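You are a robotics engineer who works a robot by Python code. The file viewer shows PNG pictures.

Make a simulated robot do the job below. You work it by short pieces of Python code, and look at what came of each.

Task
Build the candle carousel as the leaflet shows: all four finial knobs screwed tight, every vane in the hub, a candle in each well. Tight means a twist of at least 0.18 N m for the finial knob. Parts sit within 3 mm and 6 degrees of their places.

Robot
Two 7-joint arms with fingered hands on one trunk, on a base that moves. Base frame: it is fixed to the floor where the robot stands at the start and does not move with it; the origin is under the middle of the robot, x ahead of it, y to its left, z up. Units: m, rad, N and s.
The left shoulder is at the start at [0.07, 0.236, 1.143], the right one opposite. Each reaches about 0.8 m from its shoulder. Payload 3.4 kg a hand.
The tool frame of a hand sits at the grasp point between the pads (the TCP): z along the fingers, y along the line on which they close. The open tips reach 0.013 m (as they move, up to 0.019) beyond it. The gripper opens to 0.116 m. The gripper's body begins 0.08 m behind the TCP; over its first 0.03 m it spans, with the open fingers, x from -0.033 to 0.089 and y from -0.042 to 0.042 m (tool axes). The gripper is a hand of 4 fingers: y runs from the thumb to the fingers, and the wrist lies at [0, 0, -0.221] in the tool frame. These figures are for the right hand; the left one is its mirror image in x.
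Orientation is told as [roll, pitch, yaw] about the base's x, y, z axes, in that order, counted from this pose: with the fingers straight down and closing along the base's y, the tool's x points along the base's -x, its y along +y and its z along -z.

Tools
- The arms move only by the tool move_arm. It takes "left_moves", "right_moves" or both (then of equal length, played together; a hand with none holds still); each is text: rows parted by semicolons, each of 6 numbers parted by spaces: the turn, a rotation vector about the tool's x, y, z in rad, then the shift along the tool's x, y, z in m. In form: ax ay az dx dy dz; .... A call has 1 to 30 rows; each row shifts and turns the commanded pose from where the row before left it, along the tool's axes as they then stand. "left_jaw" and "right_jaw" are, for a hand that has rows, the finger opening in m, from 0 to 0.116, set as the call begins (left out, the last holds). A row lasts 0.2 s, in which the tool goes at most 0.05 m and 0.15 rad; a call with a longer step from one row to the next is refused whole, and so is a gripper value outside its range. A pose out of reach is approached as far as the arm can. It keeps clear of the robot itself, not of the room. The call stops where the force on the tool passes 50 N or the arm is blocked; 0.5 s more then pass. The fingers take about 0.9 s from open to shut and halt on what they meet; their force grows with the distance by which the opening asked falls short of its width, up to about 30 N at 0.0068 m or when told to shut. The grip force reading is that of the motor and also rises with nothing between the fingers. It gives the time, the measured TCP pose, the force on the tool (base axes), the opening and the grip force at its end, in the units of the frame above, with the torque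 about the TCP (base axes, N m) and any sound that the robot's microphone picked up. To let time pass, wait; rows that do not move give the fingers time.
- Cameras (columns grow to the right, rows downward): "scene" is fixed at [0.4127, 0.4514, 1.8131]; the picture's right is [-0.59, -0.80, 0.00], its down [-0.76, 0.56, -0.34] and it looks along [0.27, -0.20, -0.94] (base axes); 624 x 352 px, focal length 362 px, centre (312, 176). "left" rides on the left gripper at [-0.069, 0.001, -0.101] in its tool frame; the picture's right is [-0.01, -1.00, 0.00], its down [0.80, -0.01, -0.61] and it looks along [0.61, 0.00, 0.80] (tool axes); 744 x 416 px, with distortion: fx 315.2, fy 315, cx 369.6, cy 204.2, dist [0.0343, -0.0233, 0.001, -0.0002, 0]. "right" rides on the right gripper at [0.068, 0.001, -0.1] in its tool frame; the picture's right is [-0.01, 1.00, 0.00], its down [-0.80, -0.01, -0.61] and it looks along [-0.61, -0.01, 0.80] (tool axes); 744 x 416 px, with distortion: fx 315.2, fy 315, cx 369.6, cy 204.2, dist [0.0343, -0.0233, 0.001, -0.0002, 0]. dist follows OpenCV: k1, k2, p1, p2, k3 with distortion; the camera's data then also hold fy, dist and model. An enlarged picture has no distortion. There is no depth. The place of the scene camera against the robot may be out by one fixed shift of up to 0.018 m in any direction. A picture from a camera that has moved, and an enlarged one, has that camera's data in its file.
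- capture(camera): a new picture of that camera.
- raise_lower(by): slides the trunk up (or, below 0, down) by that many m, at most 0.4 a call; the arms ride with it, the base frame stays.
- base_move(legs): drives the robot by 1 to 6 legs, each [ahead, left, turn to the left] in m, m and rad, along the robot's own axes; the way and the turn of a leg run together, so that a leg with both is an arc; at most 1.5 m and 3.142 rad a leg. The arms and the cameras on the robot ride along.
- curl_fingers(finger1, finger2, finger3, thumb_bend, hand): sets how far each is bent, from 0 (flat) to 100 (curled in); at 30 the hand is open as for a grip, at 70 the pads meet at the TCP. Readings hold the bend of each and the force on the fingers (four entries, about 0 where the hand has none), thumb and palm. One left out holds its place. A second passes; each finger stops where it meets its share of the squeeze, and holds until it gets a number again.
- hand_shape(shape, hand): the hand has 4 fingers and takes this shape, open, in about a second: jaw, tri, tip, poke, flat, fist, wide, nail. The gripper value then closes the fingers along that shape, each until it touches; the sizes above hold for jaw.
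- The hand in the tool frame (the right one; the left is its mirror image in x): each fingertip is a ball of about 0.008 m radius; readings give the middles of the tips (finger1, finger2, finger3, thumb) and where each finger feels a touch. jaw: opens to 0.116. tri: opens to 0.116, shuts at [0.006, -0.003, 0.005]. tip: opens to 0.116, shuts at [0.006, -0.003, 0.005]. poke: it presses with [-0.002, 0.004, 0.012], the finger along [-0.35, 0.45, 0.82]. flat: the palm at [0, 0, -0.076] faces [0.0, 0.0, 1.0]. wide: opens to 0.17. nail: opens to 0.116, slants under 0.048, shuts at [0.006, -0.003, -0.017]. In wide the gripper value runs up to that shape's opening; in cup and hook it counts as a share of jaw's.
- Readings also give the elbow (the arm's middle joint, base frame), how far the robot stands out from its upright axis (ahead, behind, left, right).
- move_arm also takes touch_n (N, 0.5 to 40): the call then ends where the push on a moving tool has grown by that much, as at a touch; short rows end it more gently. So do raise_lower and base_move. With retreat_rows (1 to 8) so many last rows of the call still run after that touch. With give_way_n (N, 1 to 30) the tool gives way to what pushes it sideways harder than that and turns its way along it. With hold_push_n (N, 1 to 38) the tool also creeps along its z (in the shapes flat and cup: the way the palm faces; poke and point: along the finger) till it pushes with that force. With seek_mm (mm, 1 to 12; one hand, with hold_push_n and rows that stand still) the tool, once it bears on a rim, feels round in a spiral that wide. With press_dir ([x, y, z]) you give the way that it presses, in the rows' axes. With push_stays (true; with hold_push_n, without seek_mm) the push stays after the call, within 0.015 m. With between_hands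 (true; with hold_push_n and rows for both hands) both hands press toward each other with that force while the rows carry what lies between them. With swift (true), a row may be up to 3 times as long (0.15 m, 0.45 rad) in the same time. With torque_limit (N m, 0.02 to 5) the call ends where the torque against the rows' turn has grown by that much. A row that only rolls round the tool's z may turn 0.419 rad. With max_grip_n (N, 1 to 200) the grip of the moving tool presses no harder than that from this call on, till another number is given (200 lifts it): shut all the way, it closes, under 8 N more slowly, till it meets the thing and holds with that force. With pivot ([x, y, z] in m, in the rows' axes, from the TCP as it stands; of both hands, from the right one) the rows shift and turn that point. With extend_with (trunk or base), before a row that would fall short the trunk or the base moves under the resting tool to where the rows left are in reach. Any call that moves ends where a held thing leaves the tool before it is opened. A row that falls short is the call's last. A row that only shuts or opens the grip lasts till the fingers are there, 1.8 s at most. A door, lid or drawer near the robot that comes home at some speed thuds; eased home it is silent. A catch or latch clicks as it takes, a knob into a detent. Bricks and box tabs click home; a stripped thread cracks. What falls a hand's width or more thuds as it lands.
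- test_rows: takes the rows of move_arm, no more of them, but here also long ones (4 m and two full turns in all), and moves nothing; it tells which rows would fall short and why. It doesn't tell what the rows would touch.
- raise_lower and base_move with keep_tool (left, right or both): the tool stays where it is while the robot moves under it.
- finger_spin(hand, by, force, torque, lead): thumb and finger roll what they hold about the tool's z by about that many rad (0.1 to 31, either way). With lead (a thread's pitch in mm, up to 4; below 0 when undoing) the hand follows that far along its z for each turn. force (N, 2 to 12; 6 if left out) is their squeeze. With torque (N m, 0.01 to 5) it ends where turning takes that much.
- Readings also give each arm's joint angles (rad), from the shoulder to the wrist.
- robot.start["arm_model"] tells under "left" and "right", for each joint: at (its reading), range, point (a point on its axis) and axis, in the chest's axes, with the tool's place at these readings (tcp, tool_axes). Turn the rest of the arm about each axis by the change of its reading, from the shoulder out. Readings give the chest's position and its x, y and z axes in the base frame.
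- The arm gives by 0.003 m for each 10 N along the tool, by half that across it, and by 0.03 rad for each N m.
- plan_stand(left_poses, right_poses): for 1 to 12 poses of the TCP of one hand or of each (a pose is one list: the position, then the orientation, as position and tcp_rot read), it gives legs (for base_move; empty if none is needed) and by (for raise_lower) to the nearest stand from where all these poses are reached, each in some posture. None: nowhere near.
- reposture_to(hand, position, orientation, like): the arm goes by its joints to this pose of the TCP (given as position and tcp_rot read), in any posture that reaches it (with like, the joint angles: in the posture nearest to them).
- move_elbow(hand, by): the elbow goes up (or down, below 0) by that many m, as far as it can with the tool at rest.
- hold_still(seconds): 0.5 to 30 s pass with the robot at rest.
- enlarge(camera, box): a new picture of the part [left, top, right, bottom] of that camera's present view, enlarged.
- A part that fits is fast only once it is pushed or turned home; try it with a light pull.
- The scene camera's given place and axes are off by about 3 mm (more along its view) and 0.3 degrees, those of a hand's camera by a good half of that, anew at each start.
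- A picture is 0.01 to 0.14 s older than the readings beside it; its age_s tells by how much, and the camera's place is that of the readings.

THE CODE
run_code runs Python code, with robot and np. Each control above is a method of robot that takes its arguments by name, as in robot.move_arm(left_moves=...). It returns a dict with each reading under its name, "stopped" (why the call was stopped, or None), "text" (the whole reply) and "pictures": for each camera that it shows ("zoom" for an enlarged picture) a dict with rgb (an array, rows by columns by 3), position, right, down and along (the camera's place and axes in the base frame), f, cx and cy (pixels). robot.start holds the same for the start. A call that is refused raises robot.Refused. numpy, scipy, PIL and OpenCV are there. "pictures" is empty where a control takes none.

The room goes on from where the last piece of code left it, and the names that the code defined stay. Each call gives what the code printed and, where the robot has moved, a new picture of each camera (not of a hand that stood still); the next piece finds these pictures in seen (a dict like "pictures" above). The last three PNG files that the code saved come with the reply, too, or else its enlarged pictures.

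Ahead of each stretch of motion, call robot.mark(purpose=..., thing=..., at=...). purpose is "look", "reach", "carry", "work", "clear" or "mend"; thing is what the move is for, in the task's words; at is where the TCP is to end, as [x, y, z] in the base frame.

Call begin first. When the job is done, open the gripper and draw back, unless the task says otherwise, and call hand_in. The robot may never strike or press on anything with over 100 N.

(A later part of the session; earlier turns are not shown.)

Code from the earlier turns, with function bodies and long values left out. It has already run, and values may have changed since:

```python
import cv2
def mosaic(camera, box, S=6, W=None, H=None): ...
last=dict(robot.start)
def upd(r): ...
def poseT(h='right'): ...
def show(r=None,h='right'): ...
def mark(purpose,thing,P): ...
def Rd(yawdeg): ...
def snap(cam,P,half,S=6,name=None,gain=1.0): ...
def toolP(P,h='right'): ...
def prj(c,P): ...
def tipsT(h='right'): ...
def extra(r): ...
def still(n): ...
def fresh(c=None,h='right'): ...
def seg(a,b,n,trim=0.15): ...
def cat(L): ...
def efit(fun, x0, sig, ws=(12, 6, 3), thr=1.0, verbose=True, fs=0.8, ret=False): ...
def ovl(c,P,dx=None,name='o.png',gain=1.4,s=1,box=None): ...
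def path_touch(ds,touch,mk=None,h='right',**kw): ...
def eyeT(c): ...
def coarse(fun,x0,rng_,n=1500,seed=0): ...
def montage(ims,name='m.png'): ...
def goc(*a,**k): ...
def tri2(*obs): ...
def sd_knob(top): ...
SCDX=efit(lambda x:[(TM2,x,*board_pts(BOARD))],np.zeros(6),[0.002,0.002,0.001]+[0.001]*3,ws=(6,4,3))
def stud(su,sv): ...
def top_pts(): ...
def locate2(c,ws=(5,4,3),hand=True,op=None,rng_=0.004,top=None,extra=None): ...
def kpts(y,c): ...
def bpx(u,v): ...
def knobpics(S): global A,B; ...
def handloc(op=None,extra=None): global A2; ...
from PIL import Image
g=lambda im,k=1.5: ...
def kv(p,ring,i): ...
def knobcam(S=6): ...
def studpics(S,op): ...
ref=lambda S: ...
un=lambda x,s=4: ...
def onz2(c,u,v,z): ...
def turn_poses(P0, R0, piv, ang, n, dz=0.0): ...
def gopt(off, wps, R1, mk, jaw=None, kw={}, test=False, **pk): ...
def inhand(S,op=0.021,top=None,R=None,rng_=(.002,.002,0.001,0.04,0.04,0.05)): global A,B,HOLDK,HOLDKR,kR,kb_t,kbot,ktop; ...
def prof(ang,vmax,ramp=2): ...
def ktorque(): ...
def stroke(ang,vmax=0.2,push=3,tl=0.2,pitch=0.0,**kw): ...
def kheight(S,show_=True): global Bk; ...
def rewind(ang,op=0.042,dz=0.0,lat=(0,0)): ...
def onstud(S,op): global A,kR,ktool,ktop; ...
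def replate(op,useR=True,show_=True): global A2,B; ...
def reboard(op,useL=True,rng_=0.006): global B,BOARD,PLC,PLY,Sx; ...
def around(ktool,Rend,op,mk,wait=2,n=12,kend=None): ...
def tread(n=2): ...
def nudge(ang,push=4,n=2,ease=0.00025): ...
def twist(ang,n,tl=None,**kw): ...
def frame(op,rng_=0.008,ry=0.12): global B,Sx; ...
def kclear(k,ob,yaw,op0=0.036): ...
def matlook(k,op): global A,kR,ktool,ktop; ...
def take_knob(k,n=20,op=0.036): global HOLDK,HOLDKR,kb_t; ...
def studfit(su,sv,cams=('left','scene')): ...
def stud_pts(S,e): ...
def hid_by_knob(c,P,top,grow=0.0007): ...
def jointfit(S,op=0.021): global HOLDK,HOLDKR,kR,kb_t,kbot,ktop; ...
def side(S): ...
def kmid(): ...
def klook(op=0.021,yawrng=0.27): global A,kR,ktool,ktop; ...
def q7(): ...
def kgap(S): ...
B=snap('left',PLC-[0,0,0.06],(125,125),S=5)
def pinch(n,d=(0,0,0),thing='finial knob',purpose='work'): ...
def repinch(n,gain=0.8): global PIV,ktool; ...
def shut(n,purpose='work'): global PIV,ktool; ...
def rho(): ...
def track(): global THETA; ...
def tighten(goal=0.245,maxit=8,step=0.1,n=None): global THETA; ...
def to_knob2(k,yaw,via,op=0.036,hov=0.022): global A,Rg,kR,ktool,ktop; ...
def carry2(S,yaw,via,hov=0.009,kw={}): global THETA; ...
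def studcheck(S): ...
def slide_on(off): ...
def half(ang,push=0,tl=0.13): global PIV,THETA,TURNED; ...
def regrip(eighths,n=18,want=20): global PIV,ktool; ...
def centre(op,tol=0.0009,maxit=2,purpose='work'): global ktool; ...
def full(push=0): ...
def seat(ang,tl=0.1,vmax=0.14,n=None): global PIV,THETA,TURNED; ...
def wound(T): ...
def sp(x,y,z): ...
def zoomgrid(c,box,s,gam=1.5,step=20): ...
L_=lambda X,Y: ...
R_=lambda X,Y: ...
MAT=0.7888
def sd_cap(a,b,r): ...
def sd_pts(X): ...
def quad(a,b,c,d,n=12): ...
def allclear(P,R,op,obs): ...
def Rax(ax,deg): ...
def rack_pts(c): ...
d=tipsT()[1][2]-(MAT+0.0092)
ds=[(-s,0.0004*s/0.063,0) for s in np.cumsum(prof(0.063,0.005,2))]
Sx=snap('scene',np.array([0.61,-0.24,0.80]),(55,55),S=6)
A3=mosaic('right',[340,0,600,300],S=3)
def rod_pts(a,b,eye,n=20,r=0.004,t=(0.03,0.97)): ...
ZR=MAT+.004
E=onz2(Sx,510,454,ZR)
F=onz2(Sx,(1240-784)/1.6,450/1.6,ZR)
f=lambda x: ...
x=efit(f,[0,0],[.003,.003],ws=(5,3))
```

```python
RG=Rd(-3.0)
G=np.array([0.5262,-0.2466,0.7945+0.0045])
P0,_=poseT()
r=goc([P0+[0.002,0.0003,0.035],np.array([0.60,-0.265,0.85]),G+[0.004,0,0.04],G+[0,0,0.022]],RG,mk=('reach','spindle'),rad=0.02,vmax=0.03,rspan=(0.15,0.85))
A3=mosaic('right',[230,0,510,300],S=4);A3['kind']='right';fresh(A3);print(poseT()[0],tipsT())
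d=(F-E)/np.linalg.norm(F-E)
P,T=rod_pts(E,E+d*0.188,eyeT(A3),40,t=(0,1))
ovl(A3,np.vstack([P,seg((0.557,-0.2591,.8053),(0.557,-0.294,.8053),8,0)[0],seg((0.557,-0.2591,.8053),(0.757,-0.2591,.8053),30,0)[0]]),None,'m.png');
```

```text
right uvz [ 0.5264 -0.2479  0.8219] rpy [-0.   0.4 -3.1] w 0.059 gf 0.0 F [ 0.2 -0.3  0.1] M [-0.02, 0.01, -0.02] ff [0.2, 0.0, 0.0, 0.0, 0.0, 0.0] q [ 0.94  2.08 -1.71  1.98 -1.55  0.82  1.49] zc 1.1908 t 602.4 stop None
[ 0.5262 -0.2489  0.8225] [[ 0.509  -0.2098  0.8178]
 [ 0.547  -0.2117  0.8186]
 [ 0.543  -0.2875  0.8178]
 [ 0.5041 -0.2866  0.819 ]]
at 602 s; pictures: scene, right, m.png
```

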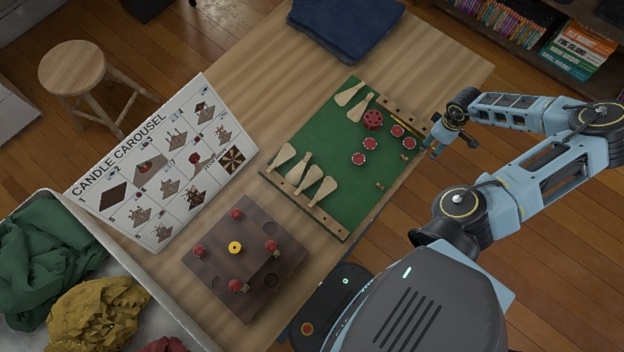

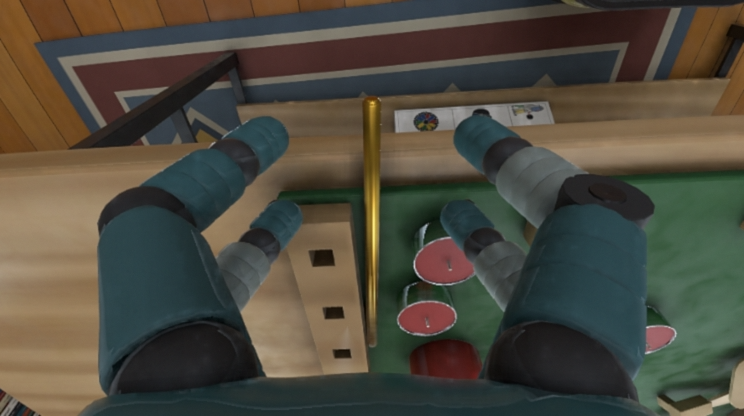

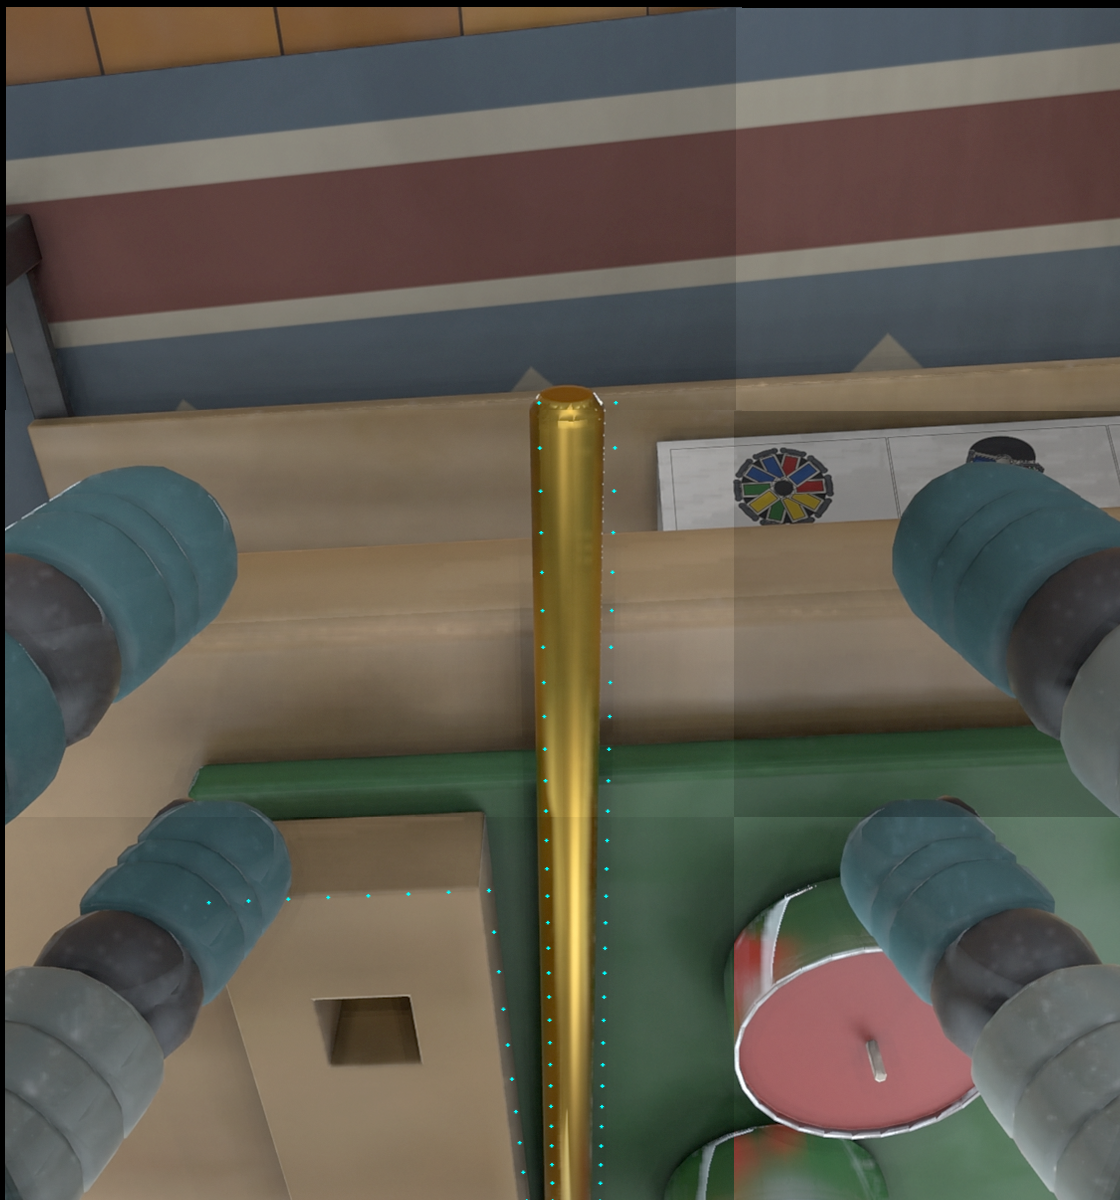

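```python
f=lambda x:[(A3,None,*rod_pts(E+[0,x[0],0],E+d*0.15+[0,x[1],0],eyeT(A3),30,r=0.004+x[2]))]
x=efit(f,[-0.001,-0.001,0],[.003,.003,.001],ws=(8,5,3));print(x)
Ea=E+[0,x[0],0];Fa=E+d*0.15+[0,x[1],0];da=(Fa-Ea)/np.linalg.norm(Fa-Ea);print('az',np.degrees(np.arctan2(da[1],da[0])))
print('end',onz2(A3,567,394,ZR),'rack bottom',onz2(A3,484,813,MAT),'top',onz2(A3,478,885,.8053),'mat edge',onz2(A3,640,762,MAT),onz2(A3,640,742,MAT-.004),'table edge',onz2(A3,640,600,.7848))
P0,R0=poseT();print('rod in tool',toolP(Ea),toolP(Ea+da*0.045),np.array(last['right_fingertips']))
```

```text
efit n 54 inl 50 med 0.16
[-0.0011 -0.0015 -0.0001]
az -3.1468488154314858
end [ 0.5008 -0.2463  0.7928] rack bottom [ 0.5574 -0.2605  0.7888] top [ 0.5561 -0.2603  0.8053] mat edge [ 0.5504 -0.2396  0.7888] [ 0.5499 -0.2394  0.7848] table edge [ 0.5291 -0.2389  0.7848]
rod in tool [0.0243 0.0013 0.0299] [-0.0207  0.0012  0.0296] [[ 0.0191  0.0382  0.0048]
 [-0.0189  0.0382  0.0037]
 [-0.0189 -0.0377  0.0047]
 [ 0.02   -0.0388  0.0038]]
at 602 s; pictures: none, as the robot has not moved
```

```python
ds=[(0,0,-s) for s in np.cumsum(prof(0.024,0.004,2))]
r=path_touch(ds,3.0,('reach','spindle'),right_jaw=0.018);fresh();print(poseT()[0],tipsT(),last['right_fingertips'])
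A3=mosaic('right',[290,40,450,300],S=4);A3['kind']='right'
Sx=snap('scene',np.array([0.53,-0.245,0.80]),(25,25),S=6);Sx['dx']=SCDX.copy()
montage([g(A3['rgb']),cv2.resize(g(Sx['rgb']),None,fx=3,fy=3,interpolation=cv2.INTER_CUBIC)],'m.png')
```

```text
right uvz [ 0.5247 -0.2474  0.7973] rpy [-0.   0.4 -3.1] w 0.0189 gf 0.1 F [-0.2 -0.1  0.2] M [0.02, -0.03, -0.03] ff [0.1, 0.0, 0.0, 0.1, 0.0, 0.0] q [ 0.92  2.02 -1.76  1.94 -1.58  0.75  1.51] zc 1.1908 t 604.4 stop None
[ 0.5256 -0.2481  0.7988] [[ 0.5072 -0.2298  0.7939]
 [ 0.5451 -0.2319  0.7947]
 [ 0.5438 -0.2654  0.7953]
 [ 0.5069 -0.2644  0.7949]] [[0.0193, 0.0173, 0.005], [-0.0187, 0.0172, 0.004], [-0.0191, -0.0164, 0.0034], [0.0178, -0.0173, 0.004]]
at 604 s; pictures: scene, right, m.png
```

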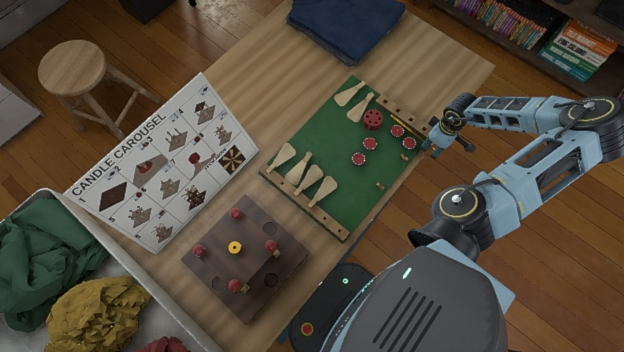

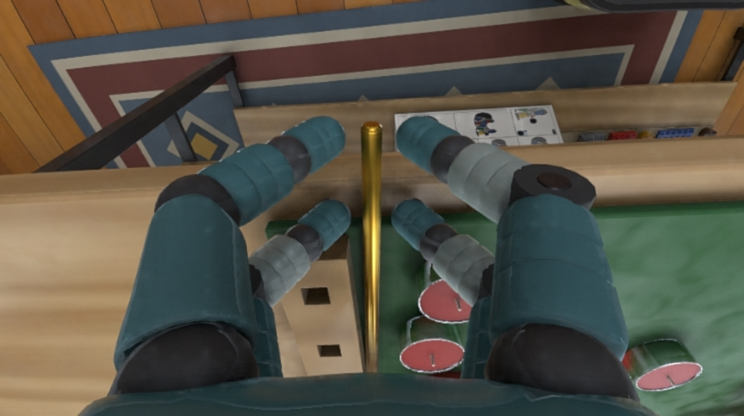

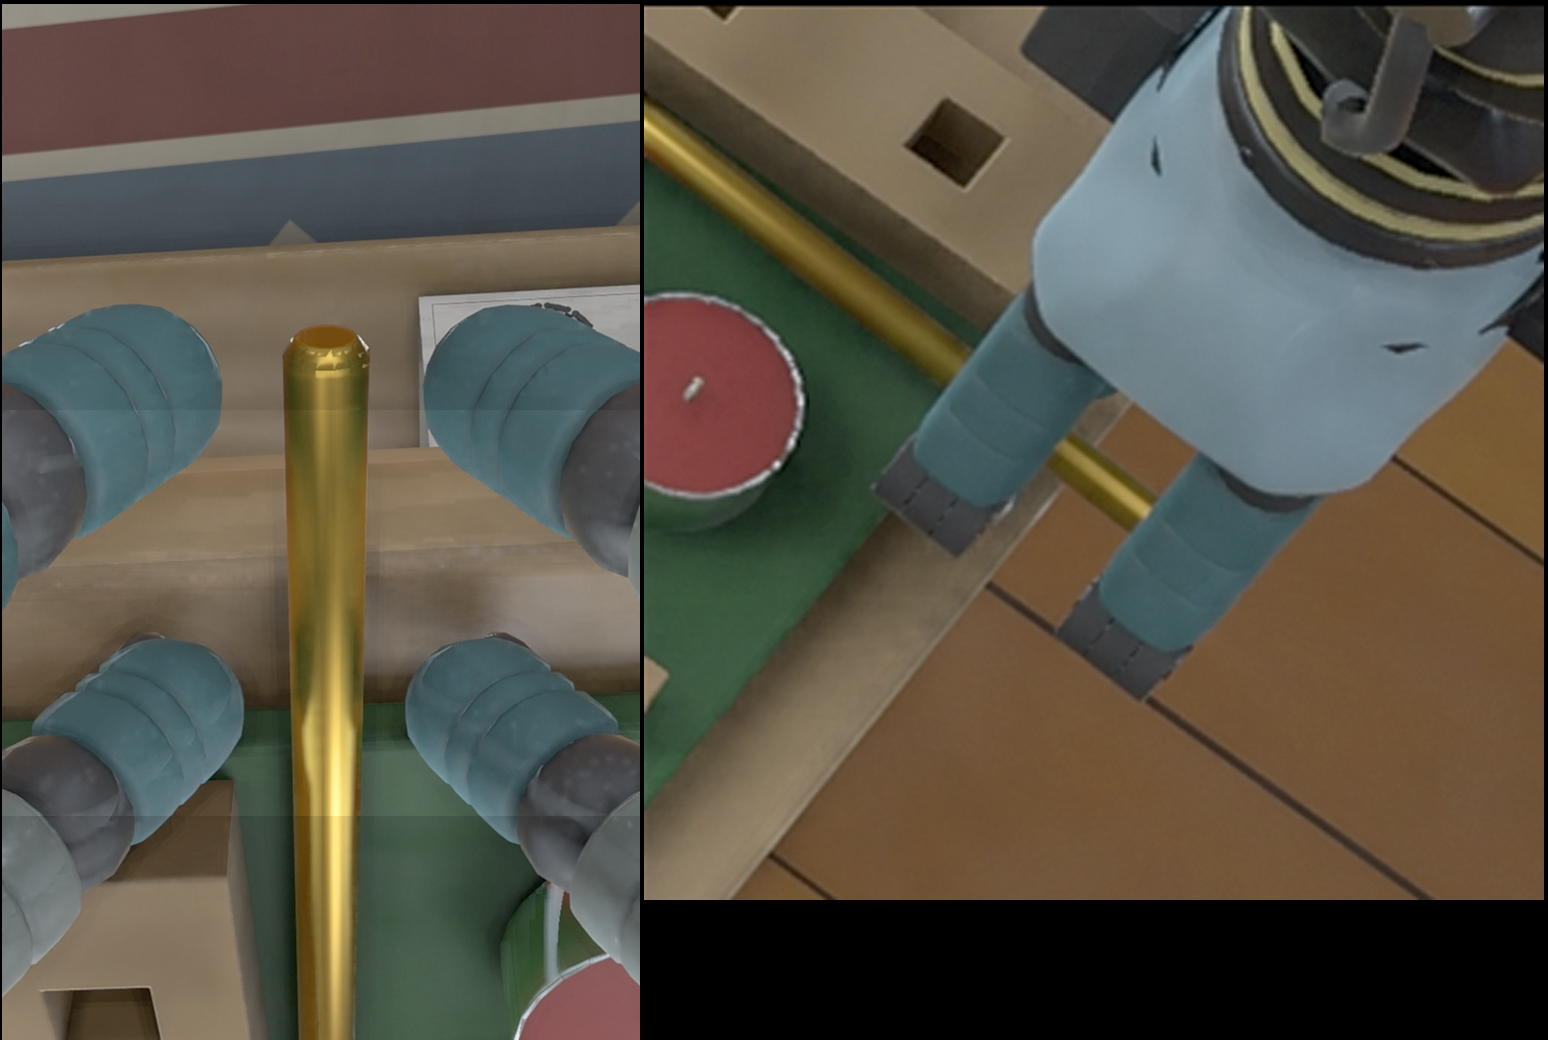

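```python
P0,R0=poseT();mark('reach','spindle',P0+[0.0006,0,-0.0008])
r=upd(robot.move_arm(right_moves='0 0 0 -0.0006 0 0.0008; '+still(3),right_jaw=0.0,max_grip_n=22))
for i in range(3):
    if last['right_grasp_force']>15: break
    r=upd(robot.hold_still(seconds=0.5))
show();extra(r);print(last['right_fingertips'])
A3=mosaic('right',[290,40,450,376],S=4);A3['kind']='right';fresh(A3)
Image.fromarray(g(A3['rgb'])).save('m.png')
```

```text
right uvz [ 0.5251 -0.2479  0.7973] rpy [-0.   0.5 -3.1] w 0.006 gf 22.4 F [-2.3 -0.3  7.2] M [0.04, -0.11, 0.0] ff [0.0, 16.3, 16.3, 0.1, 0.1, 0.1] q [ 0.92  2.02 -1.76  1.94 -1.57  0.75  1.51] zc 1.1909 t 605.8 stop None
  >> right_mean force: [-0.15, -0.2, 0.95]
  >> right_touch: [-, [-0.019, 0.004, 0.0061], [-0.0194, -0.003, 0.0059], -]
[[0.0182, 0.0042, 0.0016], [-0.0183, 0.0082, 0.003], [-0.0192, -0.0072, 0.0036], [0.0187, -0.0056, 0.0007]]
at 606 s; pictures: scene, right, m.png
```

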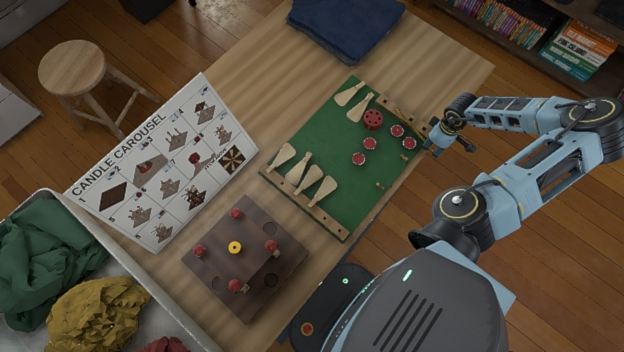

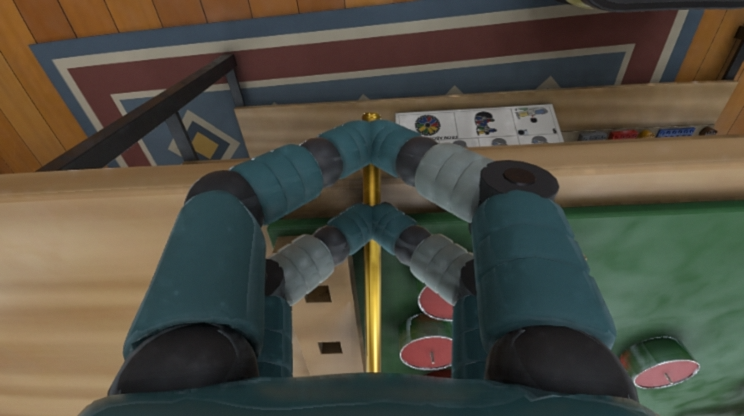

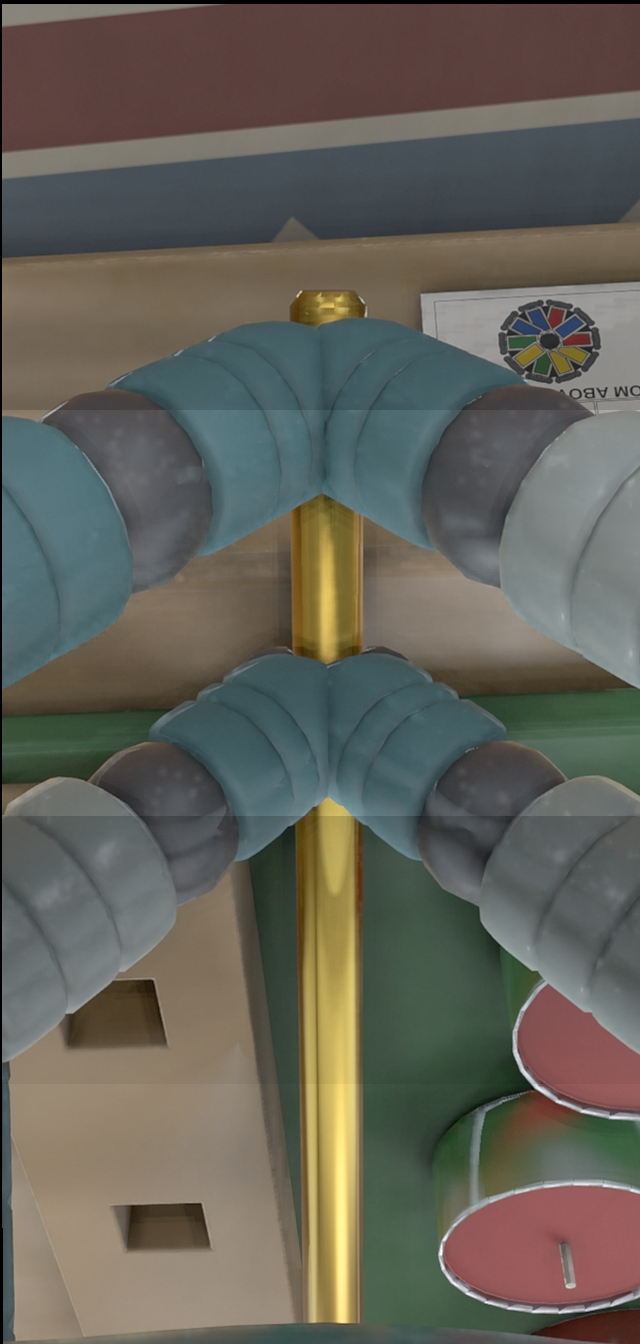

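```python
c=robot.capture(camera='left')['pictures']['left'];c['kind']='left'
print(prj({k:v for k,v in c.items() if k!='dist'},np.array([[0.525,-0.246,0.795],[0.69,-0.25,0.8]])))
Bl=snap('left',np.array([0.58,-0.246,0.81]),(50,32),S=6)
Sx=snap('scene',np.array([0.60,-0.245,0.80]),(45,45),S=6);Sx['dx']=SCDX.copy()
montage([cv2.resize(g(Bl['rgb'],1.7)[::-1,::-1],None,fx=2,fy=2,interpolation=cv2.INTER_CUBIC),cv2.resize(g(Sx['rgb']),None,fx=1.5,fy=1.5,interpolation=cv2.INTER_CUBIC)],'m.png')
```

```text
[[206.737  251.4786]
 [263.3546 264.673 ]]
at 606 s; pictures: none, as the robot has not moved
```

View /workdir/runs/start0/m.png

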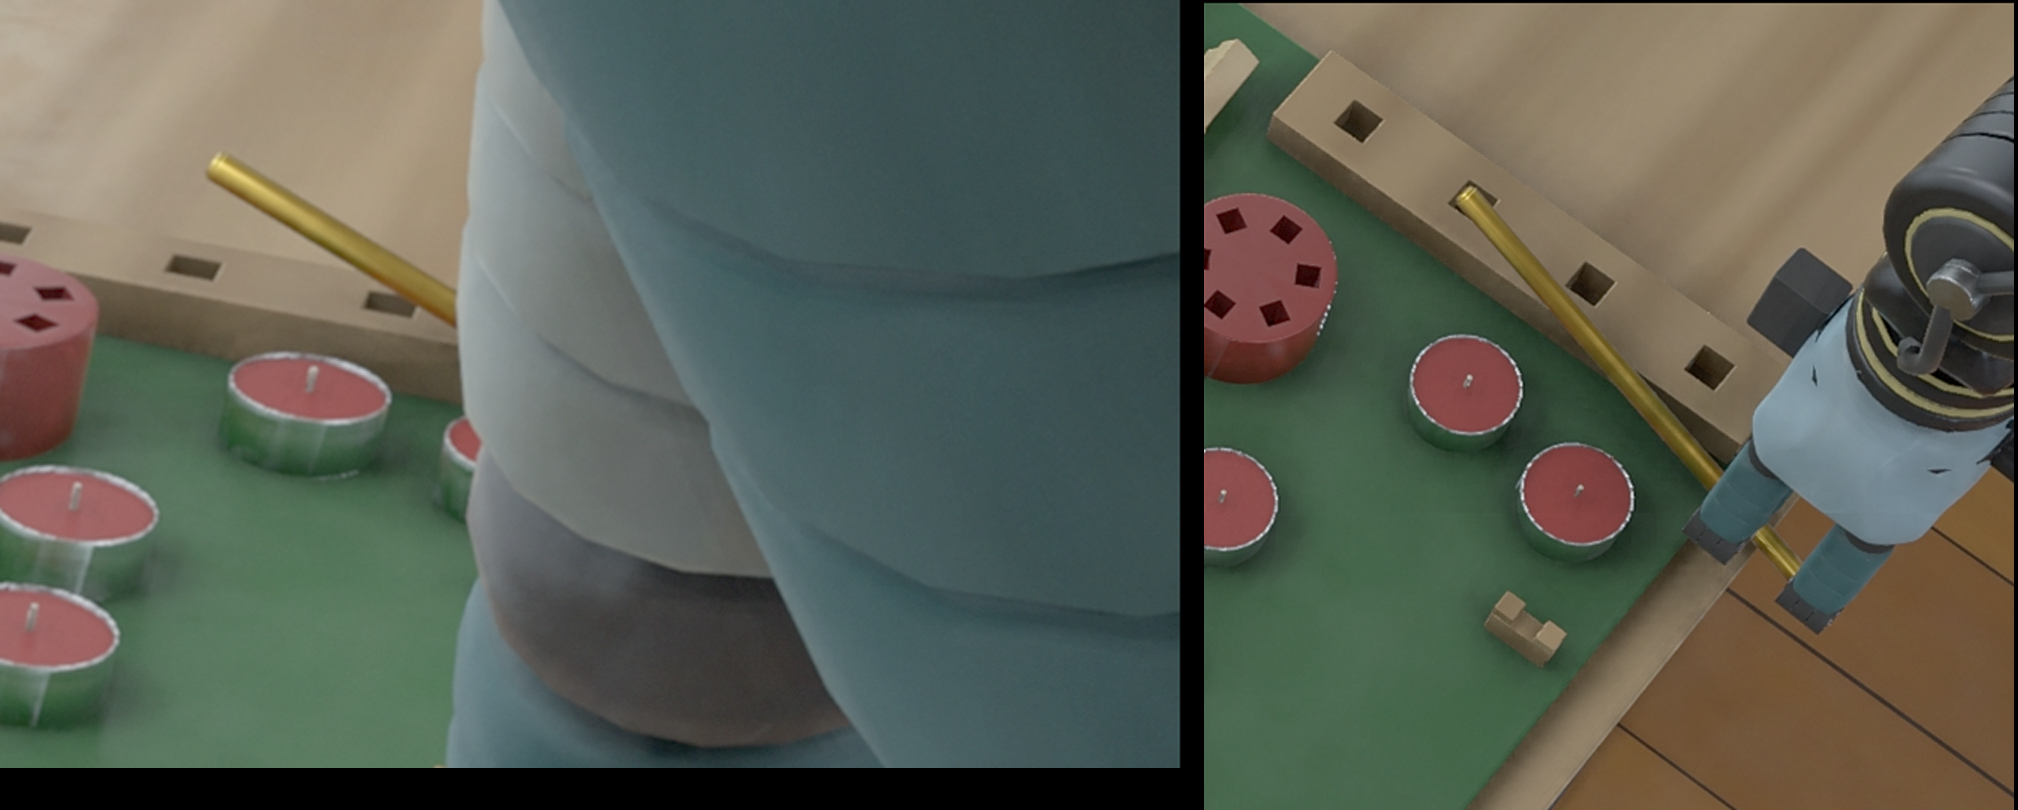

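```python
Hh,Ww=Bl['rgb'].shape[:2]
Bl['dx']=B['dx'].copy()
far,e=tri2((Bl,Ww-1-(214+.5)/2+.5,Hh-1-(166+.5)/2+.5),(Sx,(1463-1204)/1.5,193/1.5));print('far',far,e)
for n,a,b,z in(('hole',(194,266),(1474,199),.8053),('hole',(392,303),(1590,285),.8053),('c1',(310,387),(1466,384),.805)):
    print(n,tri2((Bl,Ww-1-(a[0]+.5)/2+.5,Hh-1-(a[1]+.5)/2+.5),(Sx,(b[0]-1204)/1.5,b[1]/1.5)))
near0=np.array([0.503,-0.2465,0.775])
def f(x):
    a=near0+[0,x[0],x[1]];b=far+[0,x[2],x[3]]
    P,T=cat([rod_pts(a,b,eyeT(A3),14,0.0039,t=(0.36,0.75)),rod_pts(a,b,eyeT(A3),5,0.0039,t=(0.12,0.2))])
    return [(A3,x[4:10],P,T),(Sx,SCDX,*cat([rod_pts(a,b,eyeT(Sx),20,0.0039,t=(0.36,0.97)),rod_pts(a,b,eyeT(Sx),3,0.0039,t=(0.12,0.19))]))]
x=coarse(f,np.zeros(10),(.002,.008,.002,.005)+(0,)*6,n=2000);x=efit(f,x,[.003,.005,.002,.002]+[.0005]*3+[.001]*3,ws=(6,4,3));print(x)
a=near0+[0,x[0],x[1]];b=far+[0,x[2],x[3]];dd=(b-a)/np.linalg.norm(b-a);print(a,b,np.linalg.norm(b-a),'tilt',np.degrees(np.arcsin(dd[2])))
for u in(.53,.535,.54,.545,.551): p=a+dd*(u-a[0])/dd[0];print(u,p,'underside',p[2]-.0039/np.sqrt(1-dd[2]**2),toolP(p))
o=f(x);montage([ovl(A3,o[0][2],o[0][1],None),ovl(Sx,o[1][2],SCDX,None,s=2)],'a.png')
```

```text
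far [ 0.6796 -0.2546  0.8423] [0.0002, 0.0002]
hole (array([ 0.6816, -0.2776,  0.8056]), [0.0002, 0.0002])
hole (array([ 0.6311, -0.2753,  0.8066]), [0.0001, 0.0001])
c1 (array([ 0.6415, -0.2169,  0.8058]), [0.0001, 0.0001])
efit n 76 inl 61 med 0.51
[ 0.0007 -0.0013 -0.0005 -0.0011 -0.     -0.0001  0.0001 -0.     -0.     -0.0001]
[ 0.503  -0.2458  0.7737] [ 0.6796 -0.2551  0.8411] 0.189304225670878 tilt 20.876830804256997
0.53 [ 0.53   -0.2472  0.784 ] underside 0.779813893658047 [-0.0056  0.0011  0.0169]
0.535 [ 0.535  -0.2475  0.7859] underside 0.7817235164112459 [-0.0106  0.0011  0.015 ]
0.54 [ 0.54   -0.2478  0.7878] underside 0.783633139164445 [-0.0156  0.0011  0.0131]
0.545 [ 0.545  -0.248   0.7897] underside 0.785542761917644 [-0.0206  0.0011  0.0111]
0.551 [ 0.551  -0.2483  0.792 ] underside 0.7878343092214829 [-0.0266  0.0011  0.0088]
at 606 s; pictures: a.png
```

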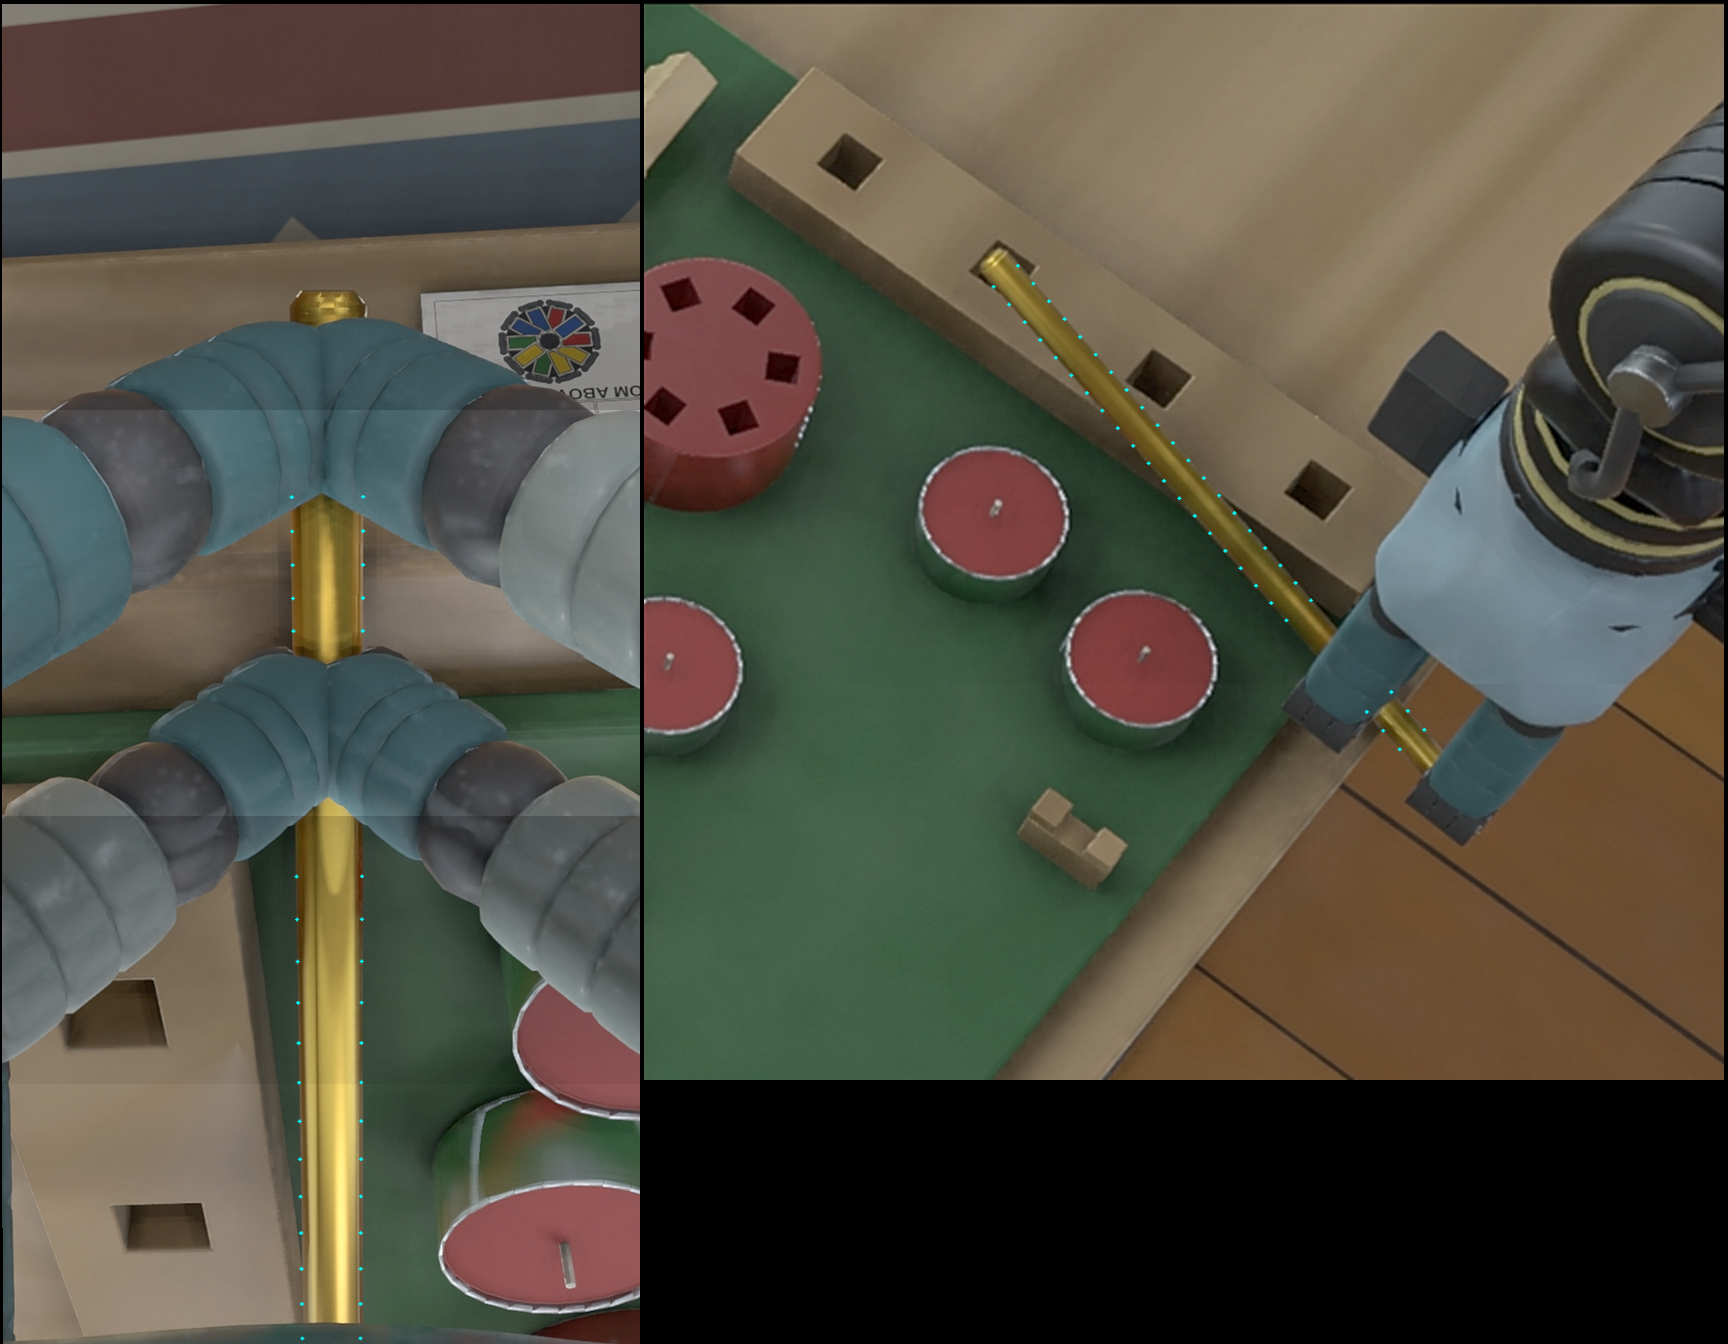

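```python
r=upd(robot.hold_still(seconds=0.5));show();extra(r);print(last['right_fingertips'],last['right_bend'])
```

```text
right uvz [ 0.5247 -0.2477  0.7988] rpy [-0.1  0.1 -3.2] w 0.0 gf 4.8 F [ 0.3 -0.4  1.6] M [-0.01, 0.02, -0.01] ff [0.1, 0.5, 0.8, 0.0, 0.1, 0.0] q [ 0.92  2.02 -1.76  1.94 -1.58  0.74  1.52] zc 1.1907 t 606.6 stop None
  >> right_mean force: [-1.48, -0.56, 4.81]
  >> right_touch: [-, [-0.0189, 0.0033, 0.0066], [-0.0192, -0.0036, 0.0074], -]
[[0.0185, 0.0064, 0.0045], [-0.0193, 0.0104, 0.0038], [-0.02, -0.01, 0.0042], [0.0195, -0.0067, 0.0045]] [71.0, 68.0, 69.0, 70.0]
at 607 s; pictures: scene, right
```

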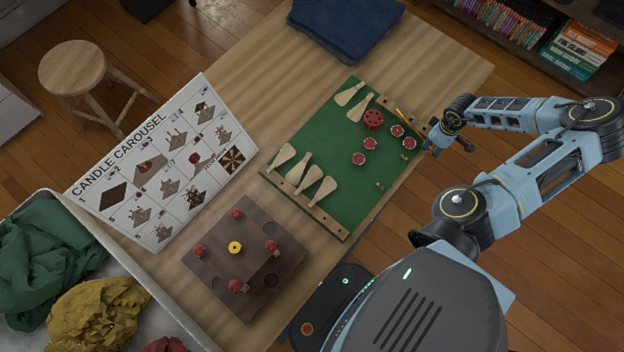

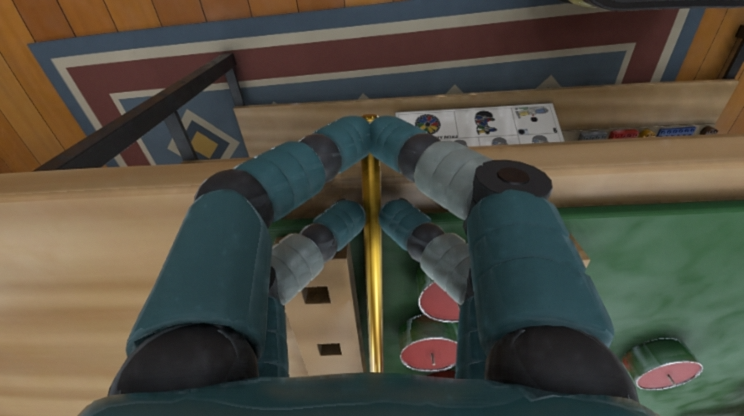

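```python
def look_rod(name='a.png'):
    global A3,Bl,Sx
    A3=mosaic('right',[290,40,450,376],S=3);A3['kind']='right';fresh(A3)
    Bl=snap('left',np.array([0.64,-0.246,0.81]),(32,26),S=6);Bl['dx']=B['dx'].copy()
    Sx=snap('scene',np.array([0.60,-0.245,0.80]),(45,45),S=6);Sx['dx']=SCDX.copy()
    montage([g(A3['rgb']),cv2.resize(g(Bl['rgb'],1.7)[::-1,::-1],None,fx=1.7,fy=1.7,interpolation=cv2.INTER_CUBIC),cv2.resize(g(Sx['rgb']),None,fx=1.5,fy=1.5,interpolation=cv2.INTER_CUBIC)],name)
look_rod('rod1.png');print(poseT()[0])
```

```text
[ 0.5263 -0.2484  0.7991]
at 607 s; pictures: rod1.png
```

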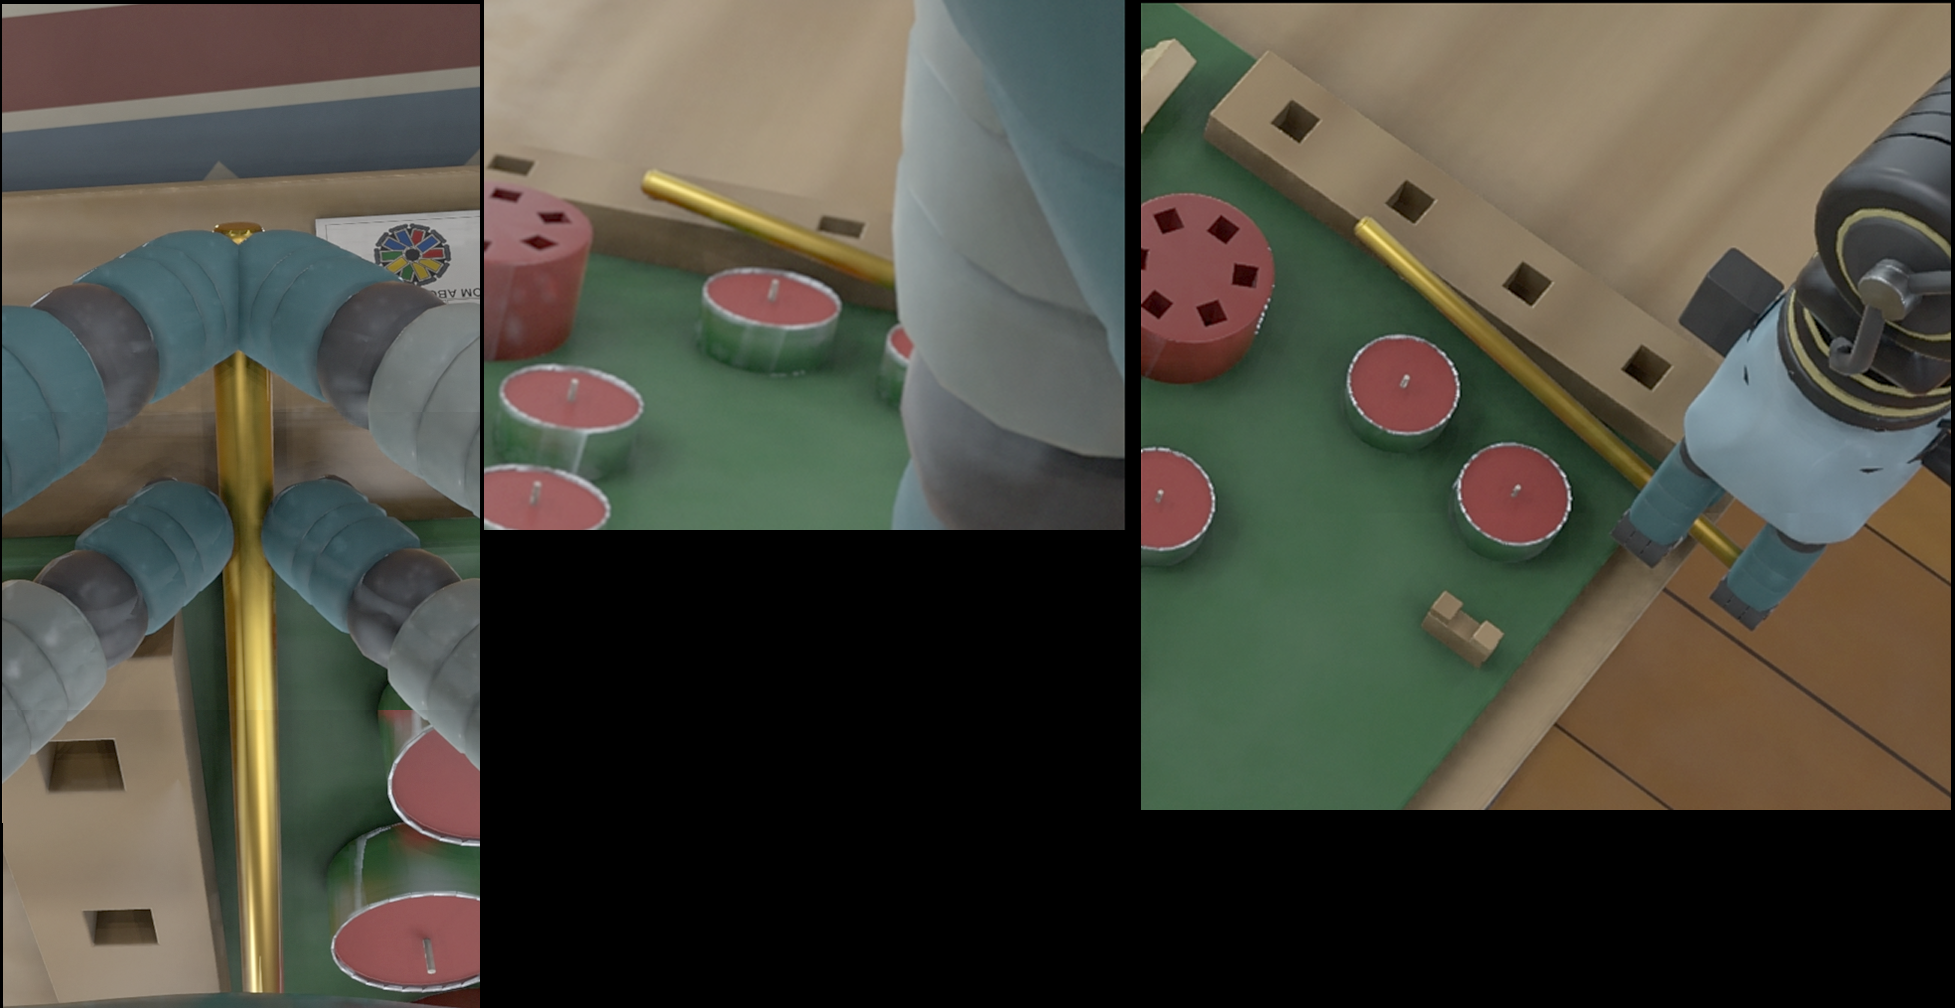

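```python
P0,R0=poseT();mark('mend','spindle',P0+[0,0,-0.004])
r=upd(robot.move_arm(right_moves=still(3),right_jaw=0.016));show();extra(r)
look_rod('rod2.png');print(poseT()[0],last['right_fingertips'])
```

```text
right uvz [ 0.5255 -0.2478  0.7976] rpy [ 0.   0.3 -3.1] w 0.0155 gf 0.0 F [-0.6  0.5 -0.2] M [-0.01, 0.02, -0.02] ff [0.0, 0.0, 0.1, 0.0, 0.0, 0.0] q [ 0.92  2.02 -1.76  1.94 -1.58  0.74  1.52] zc 1.1908 t 608.1 stop None
  >> right_mean force: [-0.15, 0.09, 0.65]
[ 0.5262 -0.249   0.7974] [[0.0186, 0.0162, 0.0048], [-0.0186, 0.0168, 0.0053], [-0.0194, -0.0158, 0.0055], [0.0193, -0.0161, 0.0045]]
at 608 s; pictures: scene, right, rod2.png
```

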